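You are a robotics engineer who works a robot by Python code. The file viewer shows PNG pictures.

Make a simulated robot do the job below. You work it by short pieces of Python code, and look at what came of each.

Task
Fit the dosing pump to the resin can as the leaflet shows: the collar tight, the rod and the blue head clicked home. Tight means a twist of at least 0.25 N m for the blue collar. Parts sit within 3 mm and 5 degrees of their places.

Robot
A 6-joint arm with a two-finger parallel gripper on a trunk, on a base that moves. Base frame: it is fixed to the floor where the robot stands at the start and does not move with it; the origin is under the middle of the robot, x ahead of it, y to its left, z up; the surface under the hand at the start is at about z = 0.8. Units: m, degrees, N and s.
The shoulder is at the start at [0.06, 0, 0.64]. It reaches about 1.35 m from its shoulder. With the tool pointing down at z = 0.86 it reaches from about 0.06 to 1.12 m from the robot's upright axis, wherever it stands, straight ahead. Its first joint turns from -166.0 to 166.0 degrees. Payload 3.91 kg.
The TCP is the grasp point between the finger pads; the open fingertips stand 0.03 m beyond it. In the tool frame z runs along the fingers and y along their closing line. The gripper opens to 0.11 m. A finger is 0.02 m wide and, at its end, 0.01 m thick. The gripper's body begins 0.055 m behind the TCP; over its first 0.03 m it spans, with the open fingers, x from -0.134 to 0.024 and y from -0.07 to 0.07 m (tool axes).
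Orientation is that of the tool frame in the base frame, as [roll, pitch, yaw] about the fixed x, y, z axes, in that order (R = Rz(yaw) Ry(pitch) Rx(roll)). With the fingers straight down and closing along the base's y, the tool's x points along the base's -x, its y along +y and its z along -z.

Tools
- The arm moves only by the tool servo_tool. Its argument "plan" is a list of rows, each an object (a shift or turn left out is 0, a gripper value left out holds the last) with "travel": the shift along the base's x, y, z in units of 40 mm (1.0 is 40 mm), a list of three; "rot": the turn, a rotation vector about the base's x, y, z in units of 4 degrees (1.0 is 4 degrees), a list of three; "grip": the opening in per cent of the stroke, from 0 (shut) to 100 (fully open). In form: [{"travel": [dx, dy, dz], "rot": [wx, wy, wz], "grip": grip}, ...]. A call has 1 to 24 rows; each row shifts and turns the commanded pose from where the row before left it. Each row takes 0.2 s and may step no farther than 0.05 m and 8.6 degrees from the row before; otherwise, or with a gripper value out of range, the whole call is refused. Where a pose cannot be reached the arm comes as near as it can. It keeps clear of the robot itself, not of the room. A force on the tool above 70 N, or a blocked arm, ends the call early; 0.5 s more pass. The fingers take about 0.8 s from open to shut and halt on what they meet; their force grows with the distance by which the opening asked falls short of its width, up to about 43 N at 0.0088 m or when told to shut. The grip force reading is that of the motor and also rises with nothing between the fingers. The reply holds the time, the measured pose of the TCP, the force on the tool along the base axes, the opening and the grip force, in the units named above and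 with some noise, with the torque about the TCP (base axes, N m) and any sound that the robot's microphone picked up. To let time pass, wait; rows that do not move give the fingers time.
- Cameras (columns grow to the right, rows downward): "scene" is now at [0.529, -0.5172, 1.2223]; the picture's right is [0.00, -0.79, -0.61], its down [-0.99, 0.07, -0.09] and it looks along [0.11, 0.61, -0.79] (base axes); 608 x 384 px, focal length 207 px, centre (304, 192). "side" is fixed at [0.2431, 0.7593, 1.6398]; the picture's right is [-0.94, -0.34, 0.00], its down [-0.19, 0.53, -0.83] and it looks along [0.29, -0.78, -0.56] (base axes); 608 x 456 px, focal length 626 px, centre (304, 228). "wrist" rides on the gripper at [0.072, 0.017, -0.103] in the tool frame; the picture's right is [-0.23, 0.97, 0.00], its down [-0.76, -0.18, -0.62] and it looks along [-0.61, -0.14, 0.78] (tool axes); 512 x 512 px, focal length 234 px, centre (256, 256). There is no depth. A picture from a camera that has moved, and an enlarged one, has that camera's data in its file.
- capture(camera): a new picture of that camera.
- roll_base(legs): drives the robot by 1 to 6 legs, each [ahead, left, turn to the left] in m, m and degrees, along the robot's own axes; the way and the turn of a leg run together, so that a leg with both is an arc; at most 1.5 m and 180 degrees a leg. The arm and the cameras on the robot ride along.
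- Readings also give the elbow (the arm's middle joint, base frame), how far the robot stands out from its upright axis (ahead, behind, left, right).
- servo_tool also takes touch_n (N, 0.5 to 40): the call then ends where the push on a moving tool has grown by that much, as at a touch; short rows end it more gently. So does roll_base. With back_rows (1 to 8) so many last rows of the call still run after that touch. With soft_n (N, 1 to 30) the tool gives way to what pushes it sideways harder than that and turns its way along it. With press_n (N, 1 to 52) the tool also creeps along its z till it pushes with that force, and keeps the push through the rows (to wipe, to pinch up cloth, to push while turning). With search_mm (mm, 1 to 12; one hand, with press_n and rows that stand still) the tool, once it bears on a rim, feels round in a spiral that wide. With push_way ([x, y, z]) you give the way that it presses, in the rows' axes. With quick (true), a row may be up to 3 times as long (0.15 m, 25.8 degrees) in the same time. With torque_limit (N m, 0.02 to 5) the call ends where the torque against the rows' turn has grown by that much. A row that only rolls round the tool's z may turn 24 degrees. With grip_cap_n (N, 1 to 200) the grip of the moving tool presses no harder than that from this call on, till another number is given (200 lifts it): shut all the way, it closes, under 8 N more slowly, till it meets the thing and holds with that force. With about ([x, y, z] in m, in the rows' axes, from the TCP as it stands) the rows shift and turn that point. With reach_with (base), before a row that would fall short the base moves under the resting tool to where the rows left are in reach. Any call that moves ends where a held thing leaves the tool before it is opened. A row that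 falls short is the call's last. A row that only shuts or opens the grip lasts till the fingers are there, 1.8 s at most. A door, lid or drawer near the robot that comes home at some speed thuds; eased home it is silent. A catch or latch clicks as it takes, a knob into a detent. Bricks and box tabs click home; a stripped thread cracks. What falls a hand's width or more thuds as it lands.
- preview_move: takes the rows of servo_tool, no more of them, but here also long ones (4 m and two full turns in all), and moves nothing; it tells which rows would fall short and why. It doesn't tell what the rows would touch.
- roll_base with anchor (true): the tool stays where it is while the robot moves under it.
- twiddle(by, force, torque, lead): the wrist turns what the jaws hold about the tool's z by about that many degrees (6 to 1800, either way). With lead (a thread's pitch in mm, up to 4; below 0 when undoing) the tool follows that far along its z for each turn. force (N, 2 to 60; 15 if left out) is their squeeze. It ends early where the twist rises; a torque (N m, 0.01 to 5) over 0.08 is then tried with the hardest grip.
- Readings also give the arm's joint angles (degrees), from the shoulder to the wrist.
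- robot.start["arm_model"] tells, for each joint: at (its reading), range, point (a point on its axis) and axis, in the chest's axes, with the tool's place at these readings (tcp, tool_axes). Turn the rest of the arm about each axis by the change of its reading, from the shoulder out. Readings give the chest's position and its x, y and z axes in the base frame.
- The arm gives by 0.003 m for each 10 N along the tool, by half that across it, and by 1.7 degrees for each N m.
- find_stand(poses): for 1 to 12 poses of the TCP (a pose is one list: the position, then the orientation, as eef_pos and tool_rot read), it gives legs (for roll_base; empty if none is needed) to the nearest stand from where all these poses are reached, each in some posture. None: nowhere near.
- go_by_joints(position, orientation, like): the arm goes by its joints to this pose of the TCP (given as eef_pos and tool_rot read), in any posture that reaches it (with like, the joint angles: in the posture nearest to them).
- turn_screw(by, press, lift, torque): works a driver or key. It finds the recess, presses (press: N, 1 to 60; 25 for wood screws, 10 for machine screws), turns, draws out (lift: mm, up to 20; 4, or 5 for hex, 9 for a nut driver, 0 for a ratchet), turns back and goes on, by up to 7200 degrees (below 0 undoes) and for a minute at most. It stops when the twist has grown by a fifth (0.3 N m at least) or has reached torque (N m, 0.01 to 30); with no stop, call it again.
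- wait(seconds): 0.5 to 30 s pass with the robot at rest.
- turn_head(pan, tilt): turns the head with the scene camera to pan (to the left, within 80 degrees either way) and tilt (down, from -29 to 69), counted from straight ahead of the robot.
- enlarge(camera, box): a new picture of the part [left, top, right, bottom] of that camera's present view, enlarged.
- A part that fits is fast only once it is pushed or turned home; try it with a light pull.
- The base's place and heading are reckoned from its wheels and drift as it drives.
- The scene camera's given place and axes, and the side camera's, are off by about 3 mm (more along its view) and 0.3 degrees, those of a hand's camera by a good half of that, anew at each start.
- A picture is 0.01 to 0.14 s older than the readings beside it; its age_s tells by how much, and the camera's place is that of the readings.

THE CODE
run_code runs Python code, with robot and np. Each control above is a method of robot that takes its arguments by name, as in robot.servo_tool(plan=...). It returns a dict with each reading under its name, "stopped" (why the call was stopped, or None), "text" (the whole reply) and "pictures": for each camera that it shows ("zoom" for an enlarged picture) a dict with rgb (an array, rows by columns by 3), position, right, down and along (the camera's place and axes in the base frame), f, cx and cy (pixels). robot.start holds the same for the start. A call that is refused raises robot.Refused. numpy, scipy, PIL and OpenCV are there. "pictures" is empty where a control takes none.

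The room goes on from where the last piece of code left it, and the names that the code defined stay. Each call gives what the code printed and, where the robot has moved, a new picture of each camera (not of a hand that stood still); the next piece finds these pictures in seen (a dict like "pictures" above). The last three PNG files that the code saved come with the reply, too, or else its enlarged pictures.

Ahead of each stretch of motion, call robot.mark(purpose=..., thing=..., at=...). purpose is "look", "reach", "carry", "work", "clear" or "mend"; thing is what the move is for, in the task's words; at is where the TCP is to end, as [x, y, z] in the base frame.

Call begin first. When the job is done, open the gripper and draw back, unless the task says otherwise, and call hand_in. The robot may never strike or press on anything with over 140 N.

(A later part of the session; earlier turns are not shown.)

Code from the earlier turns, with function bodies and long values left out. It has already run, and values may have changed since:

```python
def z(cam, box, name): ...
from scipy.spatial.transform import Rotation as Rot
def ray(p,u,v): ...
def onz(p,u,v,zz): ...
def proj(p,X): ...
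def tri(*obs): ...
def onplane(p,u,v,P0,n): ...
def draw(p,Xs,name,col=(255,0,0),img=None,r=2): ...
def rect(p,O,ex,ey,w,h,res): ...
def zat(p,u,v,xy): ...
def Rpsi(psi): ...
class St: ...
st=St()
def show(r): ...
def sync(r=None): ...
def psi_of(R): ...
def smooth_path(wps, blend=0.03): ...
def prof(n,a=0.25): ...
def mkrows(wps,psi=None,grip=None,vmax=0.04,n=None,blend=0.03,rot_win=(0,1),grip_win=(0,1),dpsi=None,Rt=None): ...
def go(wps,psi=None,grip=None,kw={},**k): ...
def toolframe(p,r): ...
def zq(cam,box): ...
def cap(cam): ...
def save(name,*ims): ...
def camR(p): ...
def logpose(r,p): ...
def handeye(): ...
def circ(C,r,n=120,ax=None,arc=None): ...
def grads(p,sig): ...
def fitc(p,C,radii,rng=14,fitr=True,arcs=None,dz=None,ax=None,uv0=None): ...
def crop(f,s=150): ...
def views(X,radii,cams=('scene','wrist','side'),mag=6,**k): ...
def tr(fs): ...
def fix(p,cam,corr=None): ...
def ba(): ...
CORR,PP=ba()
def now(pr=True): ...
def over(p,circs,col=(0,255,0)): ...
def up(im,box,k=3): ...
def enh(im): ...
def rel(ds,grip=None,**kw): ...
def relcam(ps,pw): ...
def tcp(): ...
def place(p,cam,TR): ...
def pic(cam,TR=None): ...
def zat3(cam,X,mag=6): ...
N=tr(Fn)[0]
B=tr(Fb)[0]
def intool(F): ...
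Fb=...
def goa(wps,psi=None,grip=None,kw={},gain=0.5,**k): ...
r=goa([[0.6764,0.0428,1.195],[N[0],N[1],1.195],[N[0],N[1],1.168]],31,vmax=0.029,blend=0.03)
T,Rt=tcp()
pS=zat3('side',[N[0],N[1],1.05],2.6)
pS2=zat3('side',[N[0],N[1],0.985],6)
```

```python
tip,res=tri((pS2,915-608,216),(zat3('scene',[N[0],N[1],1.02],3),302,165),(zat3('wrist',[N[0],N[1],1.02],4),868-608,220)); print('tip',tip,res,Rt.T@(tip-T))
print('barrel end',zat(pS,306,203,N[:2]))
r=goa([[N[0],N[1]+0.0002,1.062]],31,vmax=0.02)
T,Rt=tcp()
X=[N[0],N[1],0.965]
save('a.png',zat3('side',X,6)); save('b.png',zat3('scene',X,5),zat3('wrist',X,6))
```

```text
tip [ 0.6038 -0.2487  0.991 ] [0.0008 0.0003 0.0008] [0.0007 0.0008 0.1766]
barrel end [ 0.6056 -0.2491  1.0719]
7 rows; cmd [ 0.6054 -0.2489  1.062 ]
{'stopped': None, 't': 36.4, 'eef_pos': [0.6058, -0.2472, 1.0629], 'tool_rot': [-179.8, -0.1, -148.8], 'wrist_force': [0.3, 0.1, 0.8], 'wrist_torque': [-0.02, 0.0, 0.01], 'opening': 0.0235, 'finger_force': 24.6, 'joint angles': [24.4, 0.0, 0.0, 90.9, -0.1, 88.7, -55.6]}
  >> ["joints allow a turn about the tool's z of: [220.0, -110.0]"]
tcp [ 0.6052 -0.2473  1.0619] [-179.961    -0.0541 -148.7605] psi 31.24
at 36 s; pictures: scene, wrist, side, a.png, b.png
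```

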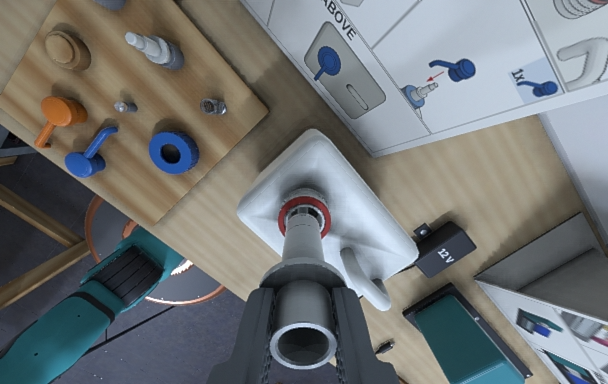

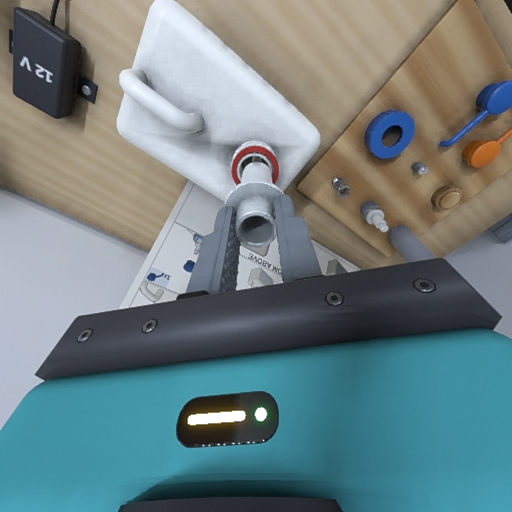

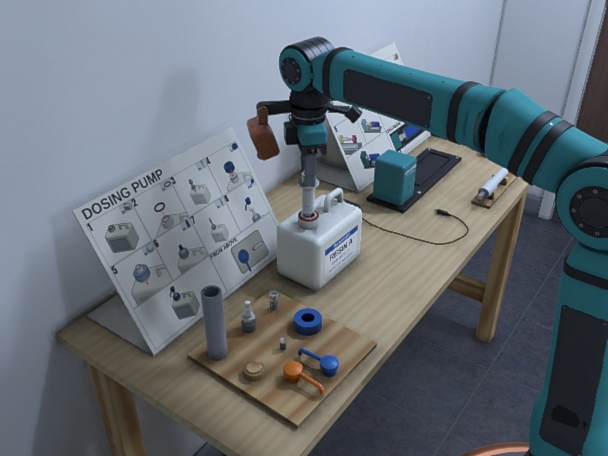

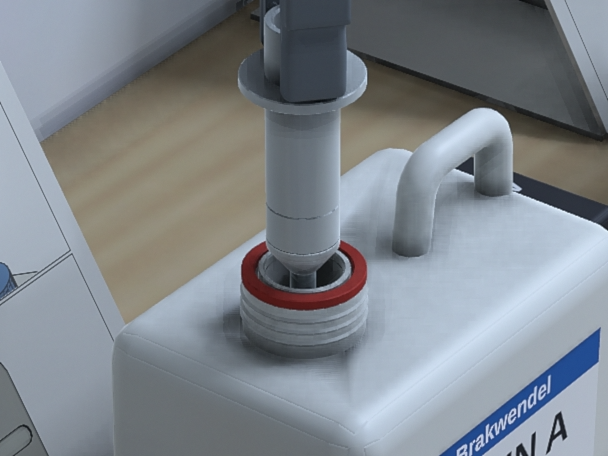

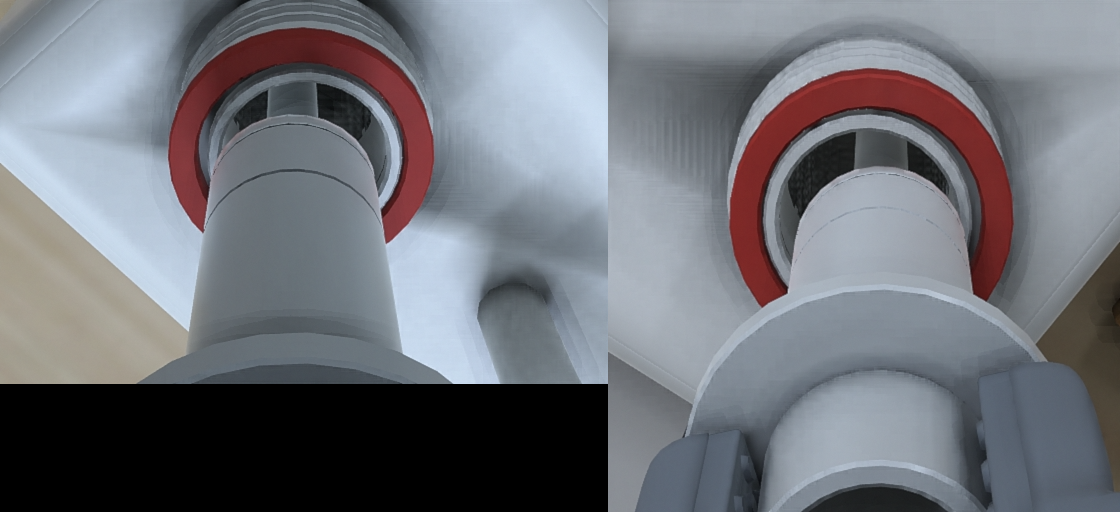

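```python
r=rel([[0.0003,-0.0012,-0.002],[0.0001,-0.0007,-0.003]]+[[0,0,-0.005]]*12+[[0,0,-0.003]]*1+[[0,0,-0.0015]]*7,touch_n=5)
T,Rt=tcp()
X=[N[0],N[1],0.96]
save('a.png',zat3('side',X,6)); save('b.png',zat3('scene',X,3),zat3('wrist',X,4))
```

```text
{'stopped': "stopped in row 21: the force on the tool changed by as much as was asked; the commanded pose now lies on the row's line, as far along as the tool got", 't': 41.2, 'eef_pos': [0.6062, -0.249, 0.9897], 'tool_rot': [-179.8, -0.1, -148.8], 'wrist_force': [-1.3, -0.8, 1.4], 'wrist_torque': [-0.02, 0.03, 0.02], 'opening': 0.0235, 'finger_force': 24.6, 'joint angles': [24.6, 0.2, 0.0, 98.3, -0.1, 81.2, -55.8]}
  >> ["joints allow a turn about the tool's z of: [220.0, -110.0]", "stopped in row 21: the force on the tool changed by as much as was asked; the commanded pose now lies on the row's line, as far along as the tool got"]
tcp [ 0.6061 -0.2496  0.9894] [-179.966    -0.0768 -148.7626] psi 31.24
at 41 s; pictures: scene, wrist, side, a.png, b.png
```

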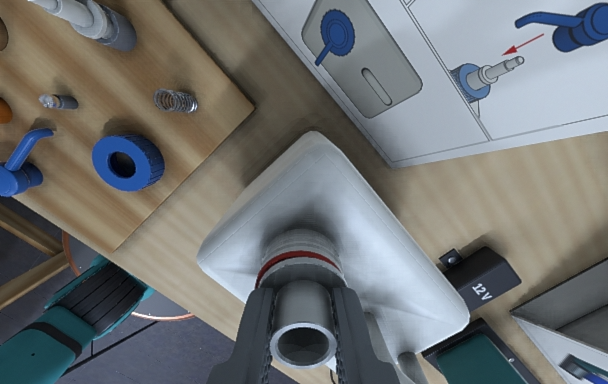

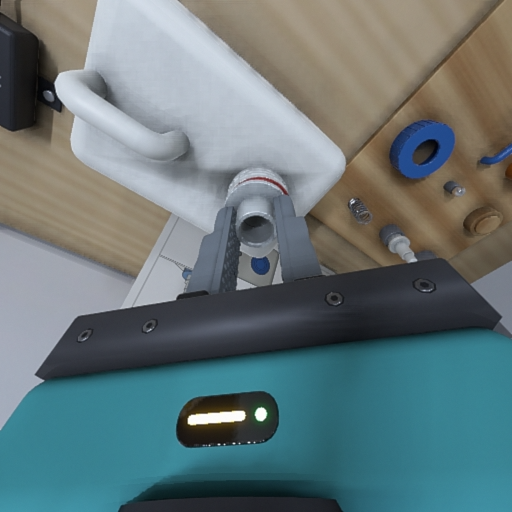

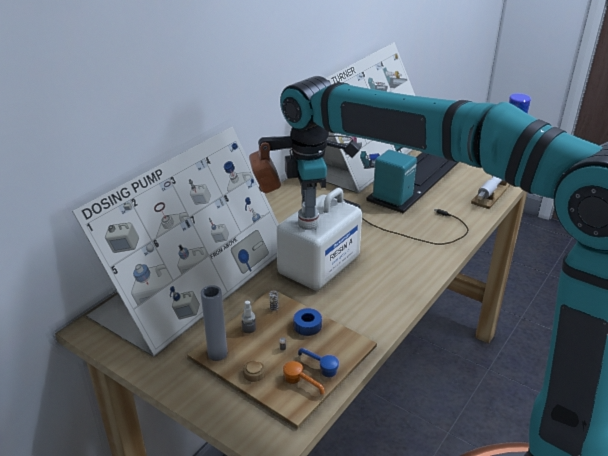

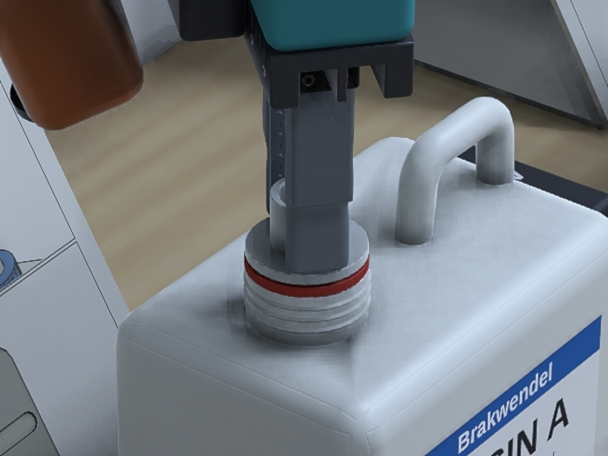

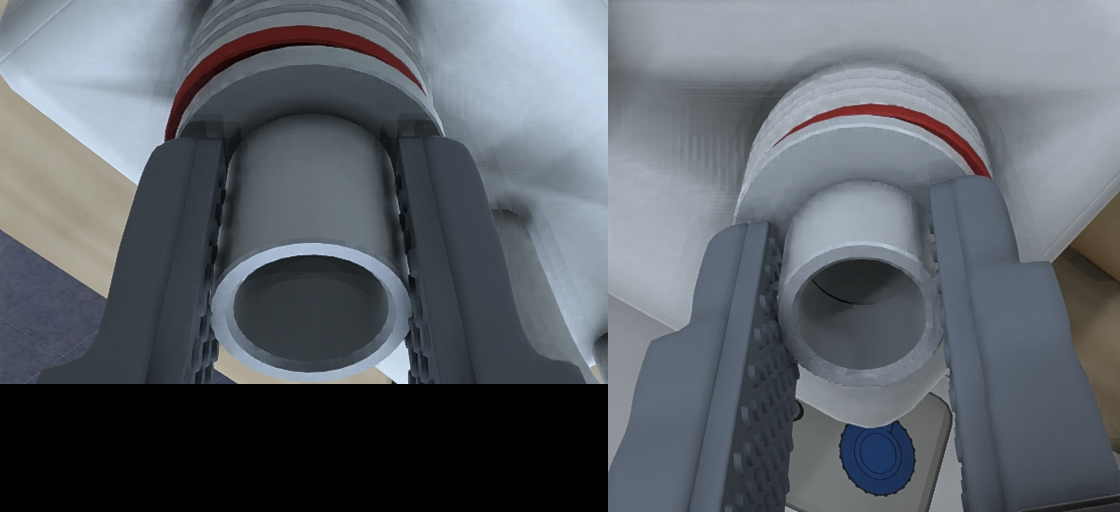

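```python
robot.mark(purpose='clear',thing='pump body',at=[N[0],N[1],1.04])
r=robot.servo_tool(plan=[{'grip':36}]); st.r=r; st.g=36
C=PP['collar'].copy()
robot.mark(purpose='reach',thing='blue collar',at=[C[0],C[1],0.842])
T,_=tcp()
r=goa([[T[0],T[1],1.04],[C[0],C[1],1.03],[C[0],C[1],0.885]],70,67,vmax=0.032,blend=0.05,rot_win=(0.1,0.7),grip_win=(0.15,0.6))
Fc=[fitc(zat3('scene',C,2.5),C,[0.0265,0.0135],rng=20),fitc(zat3('wrist',C,4),C,[0.0265,0.0135],rng=20)]
intool(Fc); save('a.png',Fc[0]['im'],Fc[1]['im'])
save('b.png',zat3('side',N,6))
```

```text
14 rows; cmd [ 0.546  -0.0837  0.885 ]
{'stopped': None, 't': 45.3, 'eef_pos': [0.5444, -0.0828, 0.8852], 'tool_rot': [-179.7, -0.1, -110.1], 'wrist_force': [0.2, 0.2, 0.4], 'wrist_torque': [0.01, 0.0, -0.02], 'opening': 0.0733, 'finger_force': 0.1, 'joint angles': [9.7, -8.6, 0.0, 118.3, -0.2, 69.9, -79.6]}
  >> ["joints allow a turn about the tool's z of: [250.0, -90.0]"]
tcp [ 0.5446 -0.0834  0.884 ] [-179.9654   -0.1165 -110.2075] psi 69.79
world [ 0.5469 -0.0829  0.8315] tool [-0.0014 -0.0019  0.0525] res [0.0002 0.0002] [array([0.0269, 0.0138]), array([0.0271, 0.0132])]
at 45 s; pictures: scene, wrist, side, a.png, b.png
```

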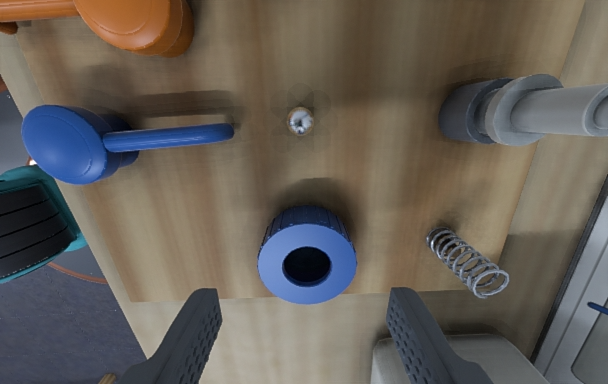

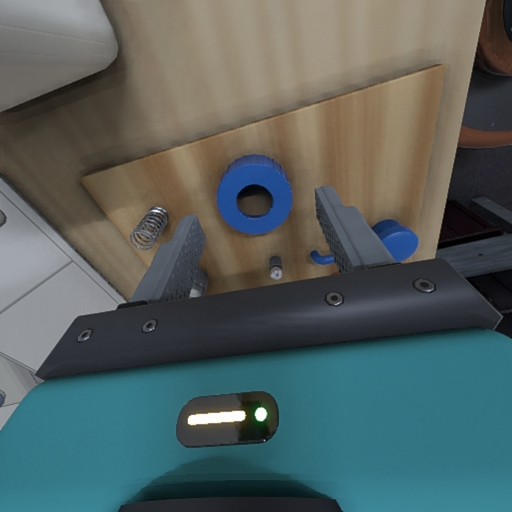

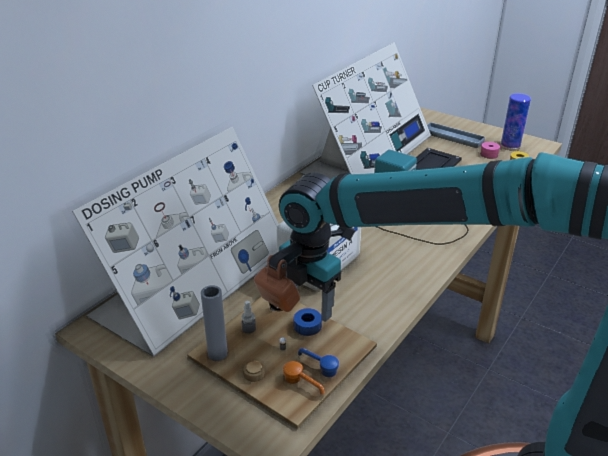

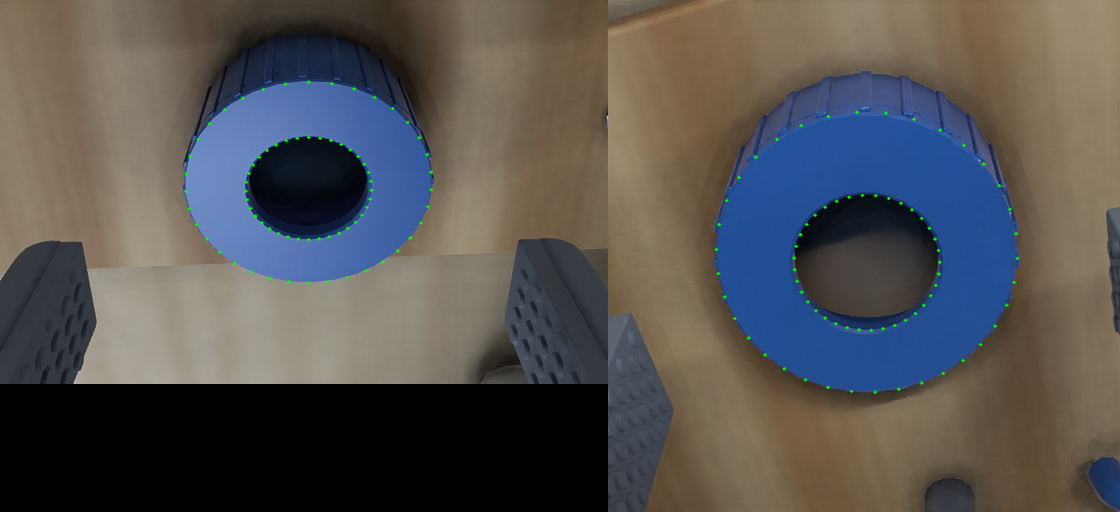

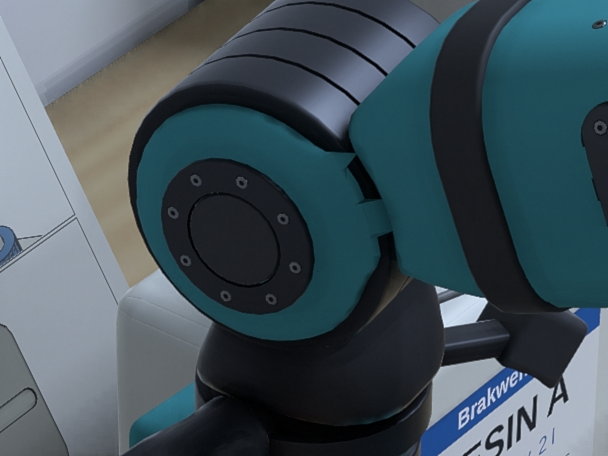

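```python
C=tr(Fc)[0]
kb=[zat3(c,[0.5685,-0.012,0.8285],6) for c in ('scene','wrist','side')]
ks=[zat3(c,[0.627,-0.108,0.83],4 if c=='scene' else 6) for c in ('scene','wrist')]
kr=zat3('scene',[0.649,-0.038,0.85],3); kh=zat3('scene',[0.495,0.0,0.825],2.4)
save('a.png',*kb); save('b.png',*ks); save('c.png',kr,kh)
```

```text
at 45 s; pictures: a.png, b.png, c.png
```

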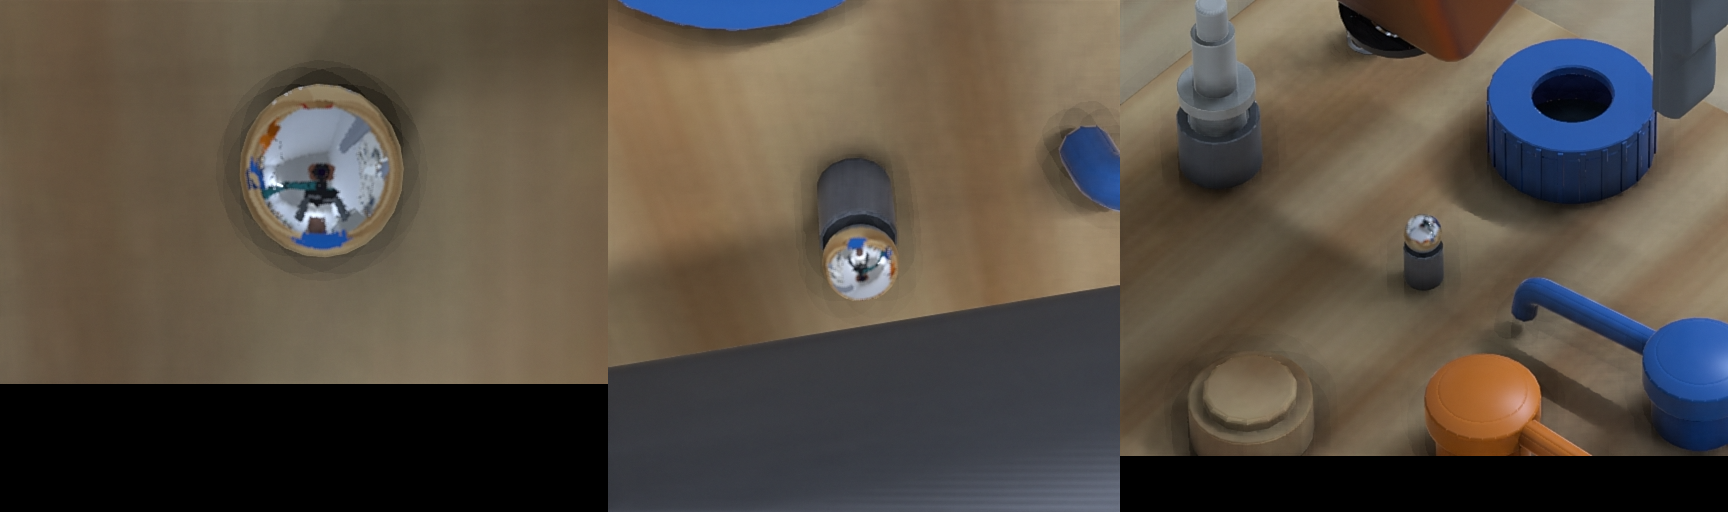

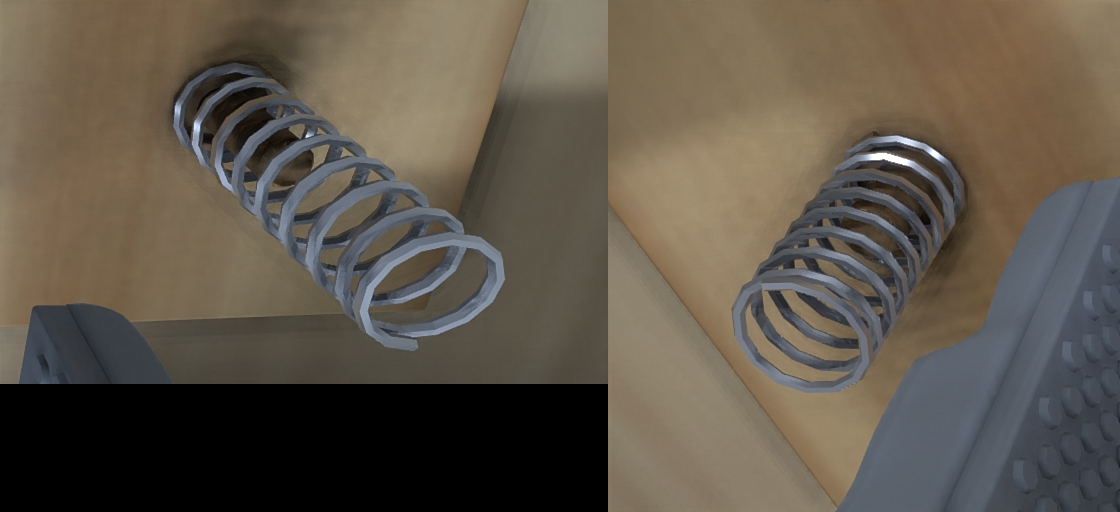

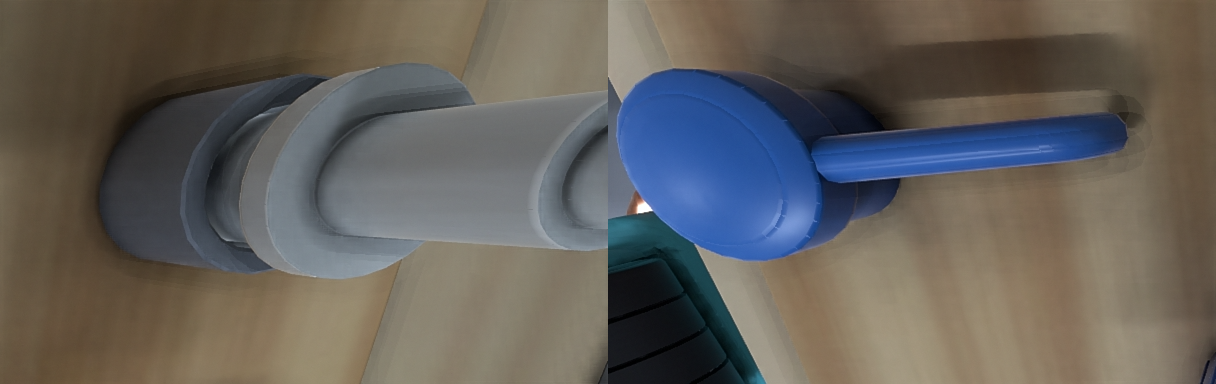

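```python
BALL,res=tri((kb[0],322,170),(kb[1],861-608,264),(kb[2],1423-1120,232)); print('ball',BALL,res, tri((kb[0],322,170),(kb[1],861-608,264)))
SPR,res=tri((ks[0],432,286),(ks[1],803-608,334)); print('spring top',SPR,res, tri((ks[0],226,110),(ks[1],903-608,188)))
r=goa([[C[0],C[1],0.865],[C[0],C[1],0.843]],70,vmax=0.012,blend=0.008)
Fc=[fitc(zat3('scene',C,2),C,[0.027,0.0135],rng=14,fitr=False),fitc(zat3('wrist',C,3),C,[0.027,0.0135],rng=14,fitr=False)]
intool(Fc); save('a.png',Fc[0]['im'],Fc[1]['im'])
```

```text
ball [ 0.5698 -0.0111  0.8283] [0.0005 0.0001 0.0005] (array([ 0.5702, -0.0107,  0.8276]), array([0.0001, 0.0001]))
spring top [ 0.6293 -0.1089  0.8468] [0.0003 0.0003] (array([ 0.6288, -0.1088,  0.8094]), array([0.0002, 0.0002]))
5 rows; cmd [ 0.5469 -0.0829  0.843 ]
{'stopped': None, 't': 46.8, 'eef_pos': [0.5478, -0.0841, 0.8452], 'tool_rot': [-179.7, -0.1, -110.1], 'wrist_force': [0.6, -0.1, -0.5], 'wrist_torque': [0.01, -0.01, -0.01], 'opening': 0.0733, 'finger_force': 0.1, 'joint angles': [9.6, -7.0, 0.0, 121.1, -0.2, 65.6, -79.4]}
  >> ["joints allow a turn about the tool's z of: [250.0, -90.0]"]
tcp [ 0.5486 -0.0838  0.8451] [-179.9165   -0.1253 -110.1911] psi 69.81
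world [ 0.5468 -0.0834  0.832 ] tool [0.0001 0.0018 0.013 ] res [0.0002 0.0002] [array([0.027 , 0.0135]), array([0.027 , 0.0135])]
at 47 s; pictures: scene, wrist, side, a.png
```

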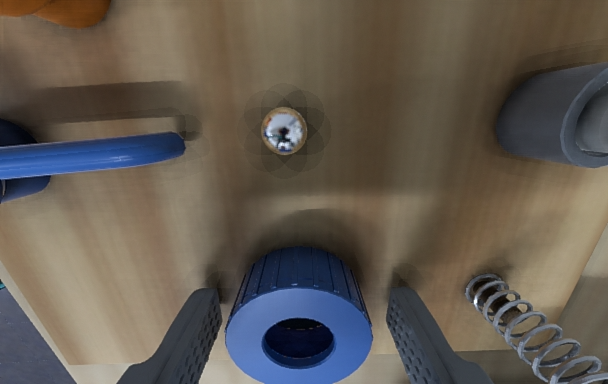

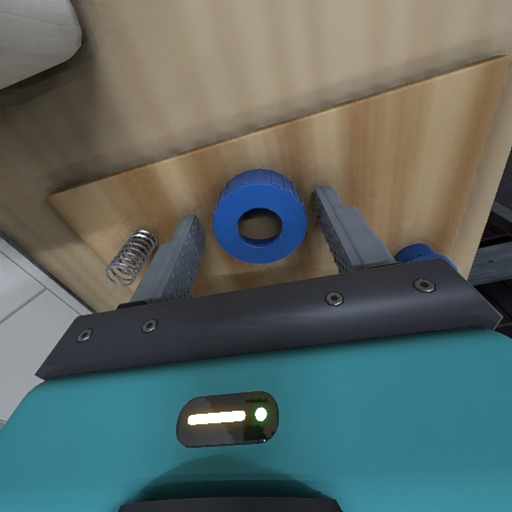

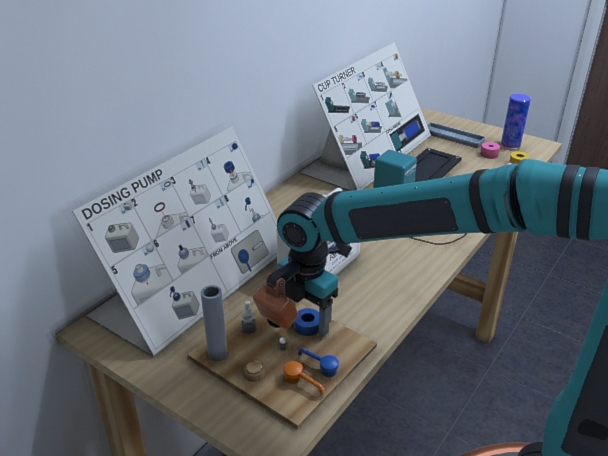

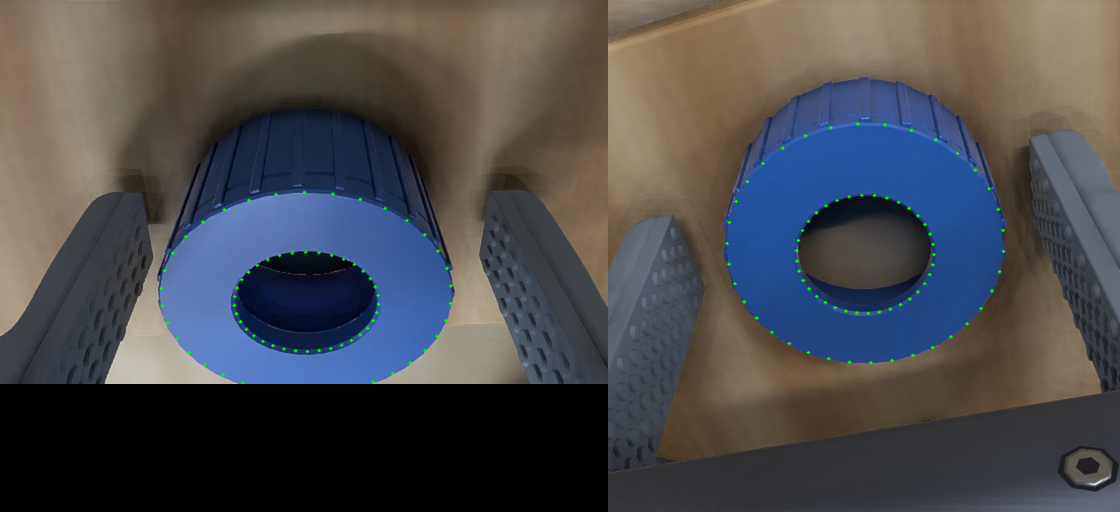

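```python
r=robot.servo_tool(plan=[{'grip':0}],grip_cap_n=20); st.r=r; st.g=0; show(r); T,Rt=now()
X=T+Rt@[0,0,0.013]
Fc=[fitc(zat3('scene',X,2),X,[0.027,0.0135],rng=8,fitr=False),fitc(zat3('wrist',X,3),X,[0.027,0.0135],rng=8,fitr=False)]
_,colT=intool(Fc)
assert 0.049<r['opening']<0.057
robot.mark(purpose='carry',thing='blue collar',at=[N[0],N[1],0.985])
r=goa([[T[0],T[1],1.05],[N[0],N[1],1.05],[N[0],N[1],1.003]],70,vmax=0.032,blend=0.05)
T,Rt=tcp(); X=[N[0],N[1],0.97]
save('a.png',zat3('side',X,6)); save('b.png',zat3('scene',X,2),zat3('wrist',X,4))
```

```text
{'stopped': None, 't': 48.4, 'eef_pos': [0.5471, -0.0849, 0.846], 'tool_rot': [180.0, 0.3, -110.2], 'wrist_force': [-0.1, 0.2, 0.5], 'wrist_torque': [-0.01, 0.03, -0.05], 'opening': 0.0536, 'finger_force': 17.2, 'joint angles': [9.9, -7.0, 0.0, 121.2, 0.3, 65.7, -79.9]}
  >> ['mean force: [-0.07, 0.07, 0.23]', "joints allow a turn about the tool's z of: [250.0, -90.0]"]
tcp [ 0.5476 -0.0843  0.8447] [ 179.7801    0.2557 -110.2422] psi 69.76
world [ 0.5475 -0.0847  0.832 ] tool [ 0.0005 -0.      0.0127] res [0.0001 0.0001] [array([0.027 , 0.0135]), array([0.027 , 0.0135])]
16 rows; cmd [ 0.6054 -0.2491  1.003 ]
{'stopped': None, 't': 52.1, 'eef_pos': [0.6048, -0.2496, 1.0039], 'tool_rot': [-179.8, 0.1, -109.6], 'wrist_force': [0.7, -0.7, 0.8], 'wrist_torque': [0.01, 0.01, -0.02], 'opening': 0.0536, 'finger_force': 17.3, 'joint angles': [24.7, -0.1, 0.0, 97.2, 0.1, 82.5, -95.0]}
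  >> ["joints allow a turn about the tool's z of: [260.0, -70.0]"]
tcp [ 0.605  -0.25    1.0034] [-179.8912    0.0123 -109.7265] psi 70.27
at 52 s; pictures: scene, wrist, side, a.png, b.png
```

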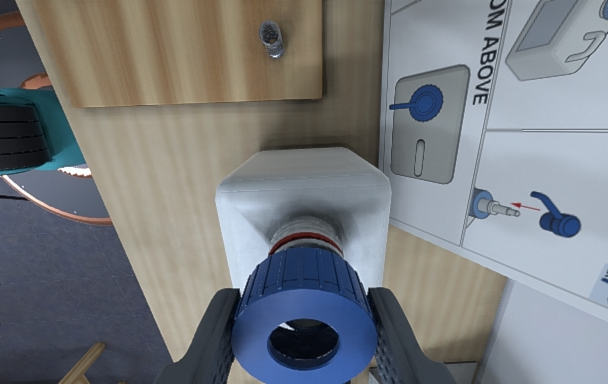

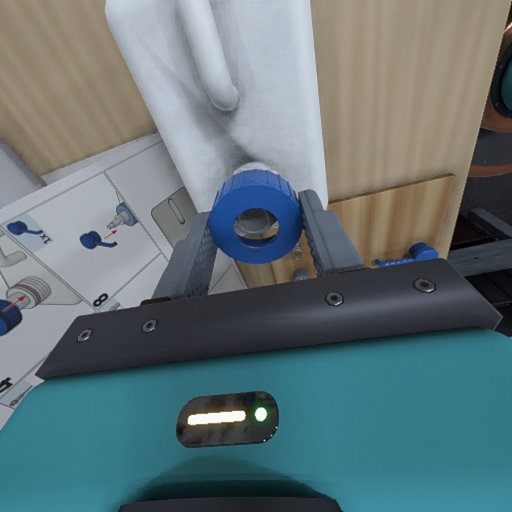

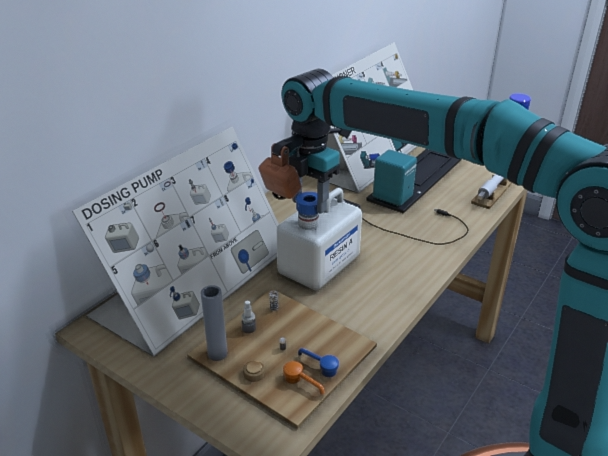

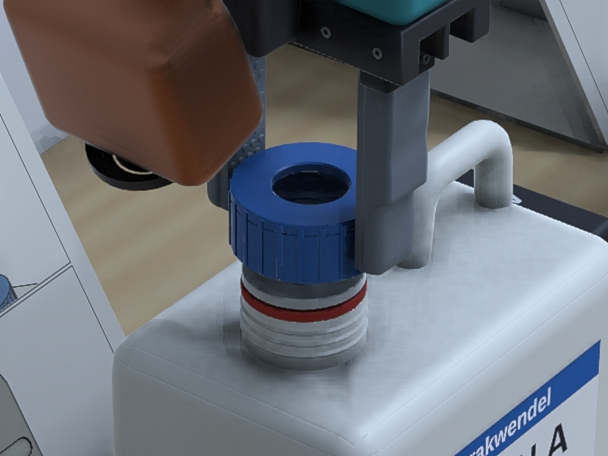

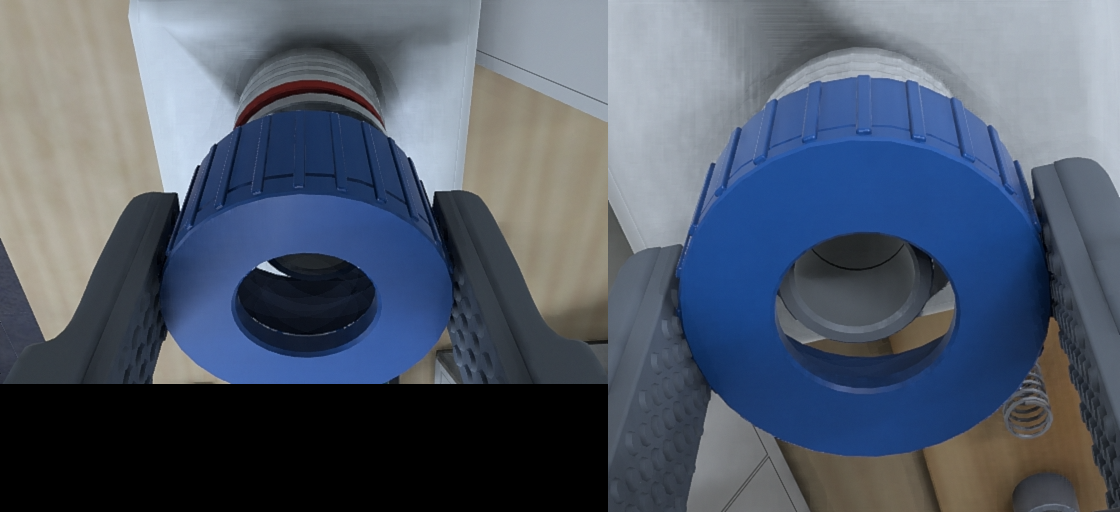

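```python
BT=np.array([N[0],N[1],0.9771])
pw=zat3('wrist',BT,6); ps=zat3('scene',BT,4); pd=zat3('side',BT,6)
f1=fitc(pw,BT,[0.0125,0.0096],rng=20,fitr=False,arcs=[(-20,160),(-20,160)])
Xc=T+Rt@colT
f2=fitc(pw,Xc,[0.0135],rng=8,fitr=True)
print('tube',f1['C'],'collar hole',f2['C'],f2['r'],Xc)
f3=fitc(pd,[N[0],N[1],0.9566],[0.021,0.021],dz=[0,-0.004],rng=8,fitr=False,arcs=[(30,190),(30,190)]); f4=fitc(pd,Xc,[0.0135,0.027],rng=8,fitr=False)
print('side: flange',f3['C'],'collar',f4['C'], 'lateral diff',(f4['C']-f3['C'])@np.array(pd['right']))
f5=fitc(ps,[N[0],N[1],0.9566],[0.021,0.021],dz=[0,-0.004],rng=12,fitr=False,arcs=[(20,120),(20,120)]); print('scene flange',f5['C'])
save('a.png',np.maximum(f1['im'],f2['im']),f5['im']); save('b.png',np.maximum(f3['im'],f4['im']))
```

```text
tube [ 0.607  -0.2506  0.9771] collar hole [ 0.6048 -0.2504  0.9907] [0.0132] [ 0.6048 -0.2504  0.9907]
side: flange [ 0.6059 -0.2492  0.9566] collar [ 0.6027 -0.2478  0.9907] lateral diff 0.002435064350598173
scene flange [ 0.6062 -0.2515  0.9566]
at 52 s; pictures: a.png, b.png
```

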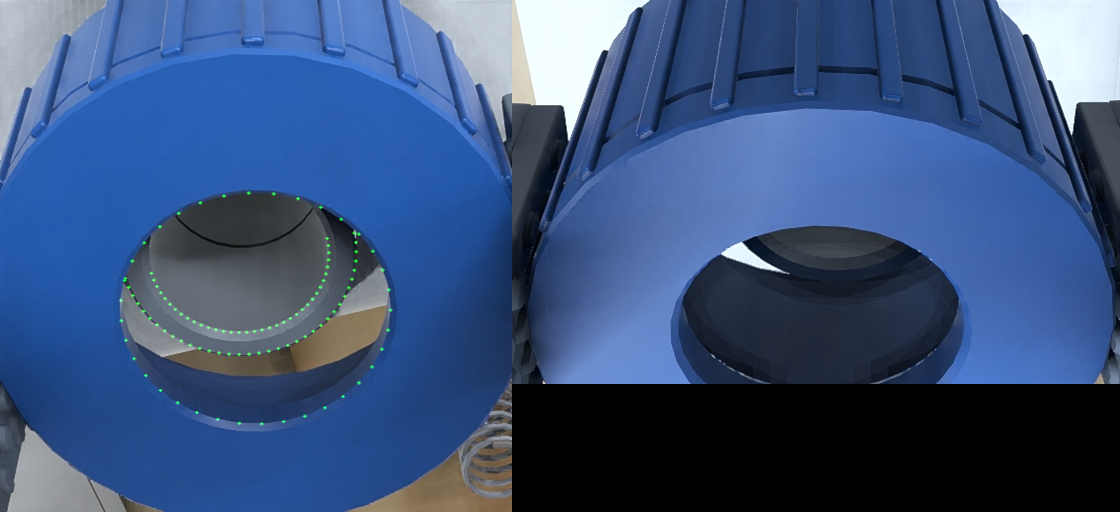

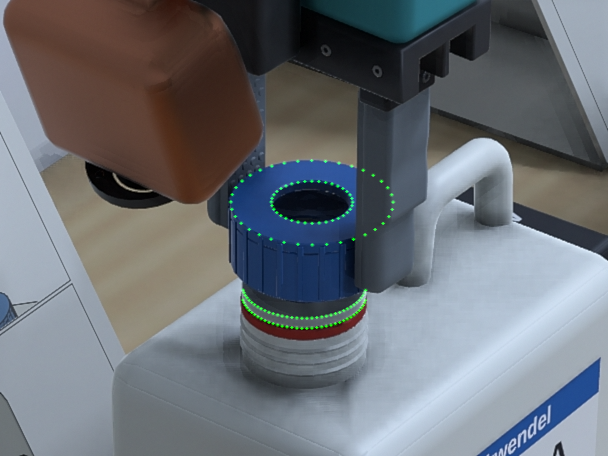

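```python
r=rel([[0.001,0.0001,-0.002],[0.0005,0,-0.002]]+[[0,0,-0.002]]*16,touch_n=4)
T,Rt=tcp(); X=[N[0],N[1],0.965]; print('collar top',T+Rt@colT)
save('a.png',zat3('side',X,6)); save('b.png',zat3('scene',X,2),zat3('wrist',X,4))
```

```text
{'stopped': "stopped in row 7: the force on the tool changed by as much as was asked; the commanded pose now lies on the row's line, as far along as the tool got", 't': 53.9, 'eef_pos': [0.6066, -0.2484, 0.9936], 'tool_rot': [-179.7, 0.0, -109.6], 'wrist_force': [0.0, 0.5, 0.1], 'wrist_torque': [-0.03, -0.01, -0.03], 'opening': 0.0536, 'finger_force': 16.9, 'joint angles': [24.4, 0.2, 0.0, 98.0, 0.1, 81.5, -94.9]}
  >> ["joints allow a turn about the tool's z of: [260.0, -70.0]", "stopped in row 7: the force on the tool changed by as much as was asked; the commanded pose now lies on the row's line, as far along as the tool got"]
tcp [ 0.6073 -0.2481  0.9931] [-179.9603    0.1071 -109.7048] psi 70.3
collar top [ 0.6072 -0.2485  0.9804]
at 54 s; pictures: scene, wrist, side, a.png, b.png
```

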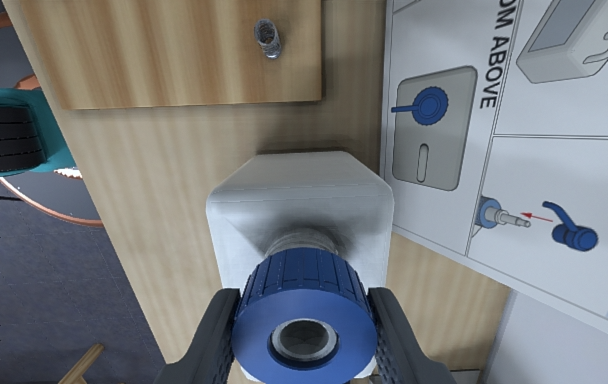

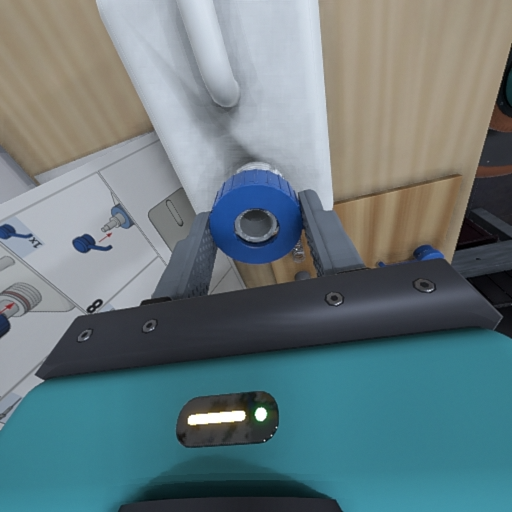

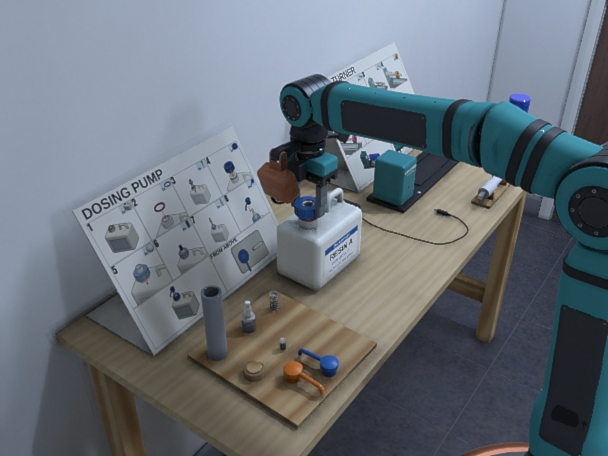

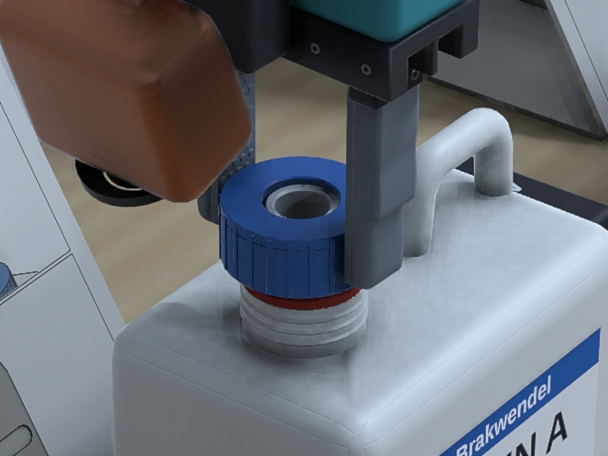

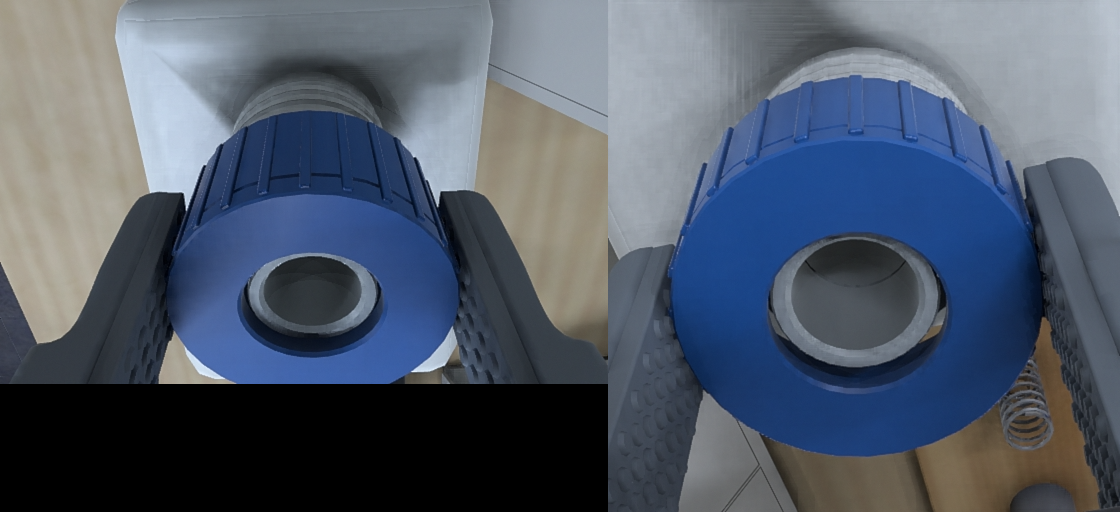

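```python
def tube_vs_collar(zt=0.9771):
    T,Rt=tcp(); Xc=T+Rt@colT; BT=np.array([Xc[0],Xc[1],zt])
    ps,pw,pd=zat3('scene',BT,4),zat3('wrist',BT,6),zat3('side',BT,6)
    Ft=[fitc(p,BT,[0.0122,0.0097],rng=20,fitr=False) for p in (ps,pw)]
    Fh=[fitc(p,Xc,[0.0139],rng=8,fitr=True) for p in (ps,pw)]
    a,_=intool(Ft); b,_=intool(Fh); print('tube-collar',a-b)
    save('a.png',*[np.maximum(f['im'],g['im']) for f,g in zip(Ft,Fh)])
    save('b.png',up(over(pd,[(N-[0,0,0.012],0.0215),(b,0.027)]),(184,138,424,388),3))
    return a,b
tb,cl=tube_vs_collar()
```

```text
world [ 0.6071 -0.2494  0.9771] tool [ 0.0013 -0.0003  0.016 ] res [0.0002 0.0002] [array([0.0122, 0.0097]), array([0.0122, 0.0097])]
world [ 0.6073 -0.2483  0.9808] tool [ 0.0002 -0.0001  0.0123] res [0.0003 0.0003] [array([0.014]), array([0.0137])]
tube-collar [-0.0002 -0.0012 -0.0037]
at 54 s; pictures: a.png, b.png
```

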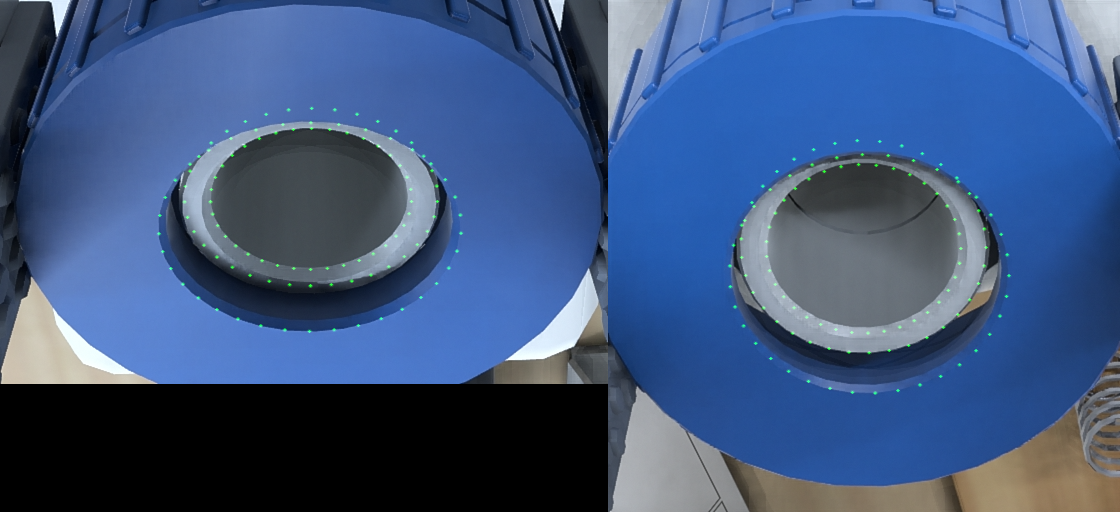

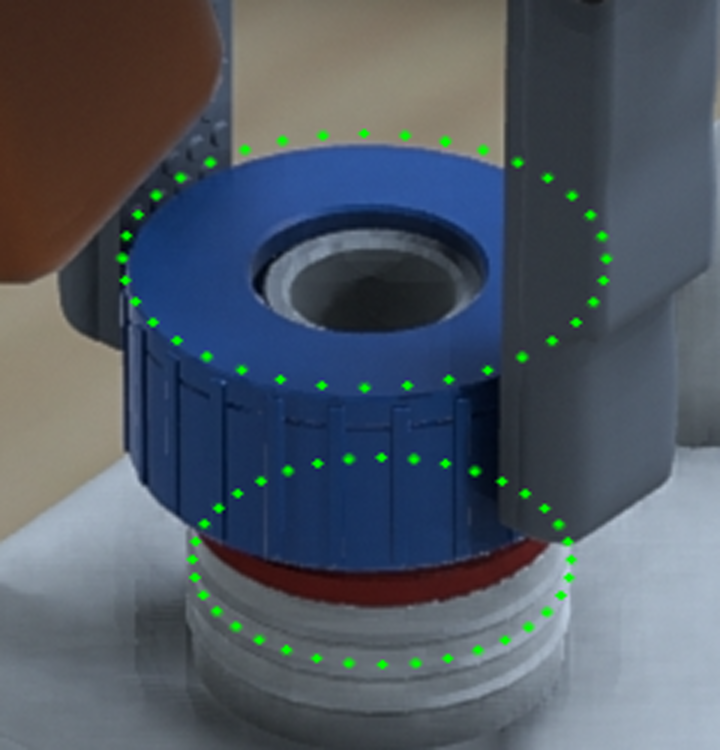

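```python
r=rel([[-0.0006,-0.001,0.0],[0,0,-0.001]]+[[0,0,-0.0015]]*14,touch_n=5)
T,Rt=tcp(); print('collar top',T+Rt@colT)
tb,cl=tube_vs_collar()
```

```text
{'stopped': "stopped in row 9: the force on the tool changed by as much as was asked; the commanded pose now lies on the row's line, as far along as the tool got", 't': 56.2, 'eef_pos': [0.6069, -0.2491, 0.9857], 'tool_rot': [-179.8, 0.0, -109.6], 'wrist_force': [-1.3, 1.1, 0.4], 'wrist_torque': [0.06, 0.06, -0.01], 'opening': 0.0536, 'finger_force': 16.5, 'joint angles': [24.6, 0.3, 0.0, 98.7, 0.1, 80.8, -95.1]}
  >> ["joints allow a turn about the tool's z of: [260.0, -70.0]", "stopped in row 9: the force on the tool changed by as much as was asked; the commanded pose now lies on the row's line, as far along as the tool got"]
tcp [ 0.6066 -0.2496  0.9852] [ 179.9482    0.1042 -109.6833] psi 70.32
collar top [ 0.6065 -0.25    0.9725]
world [ 0.6066 -0.2508  0.9769] tool [ 0.0012 -0.0004  0.0082] res [0.0001 0.0001] [array([0.0122, 0.0097]), array([0.0122, 0.0097])]
world [ 0.6073 -0.2492  0.9731] tool [-0.0006 -0.0005  0.0121] res [0.0002 0.0002] [array([0.0139]), array([0.0141])]
tube-collar [-0.0007 -0.0016  0.0039]
at 56 s; pictures: scene, wrist, side, a.png, b.png
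```

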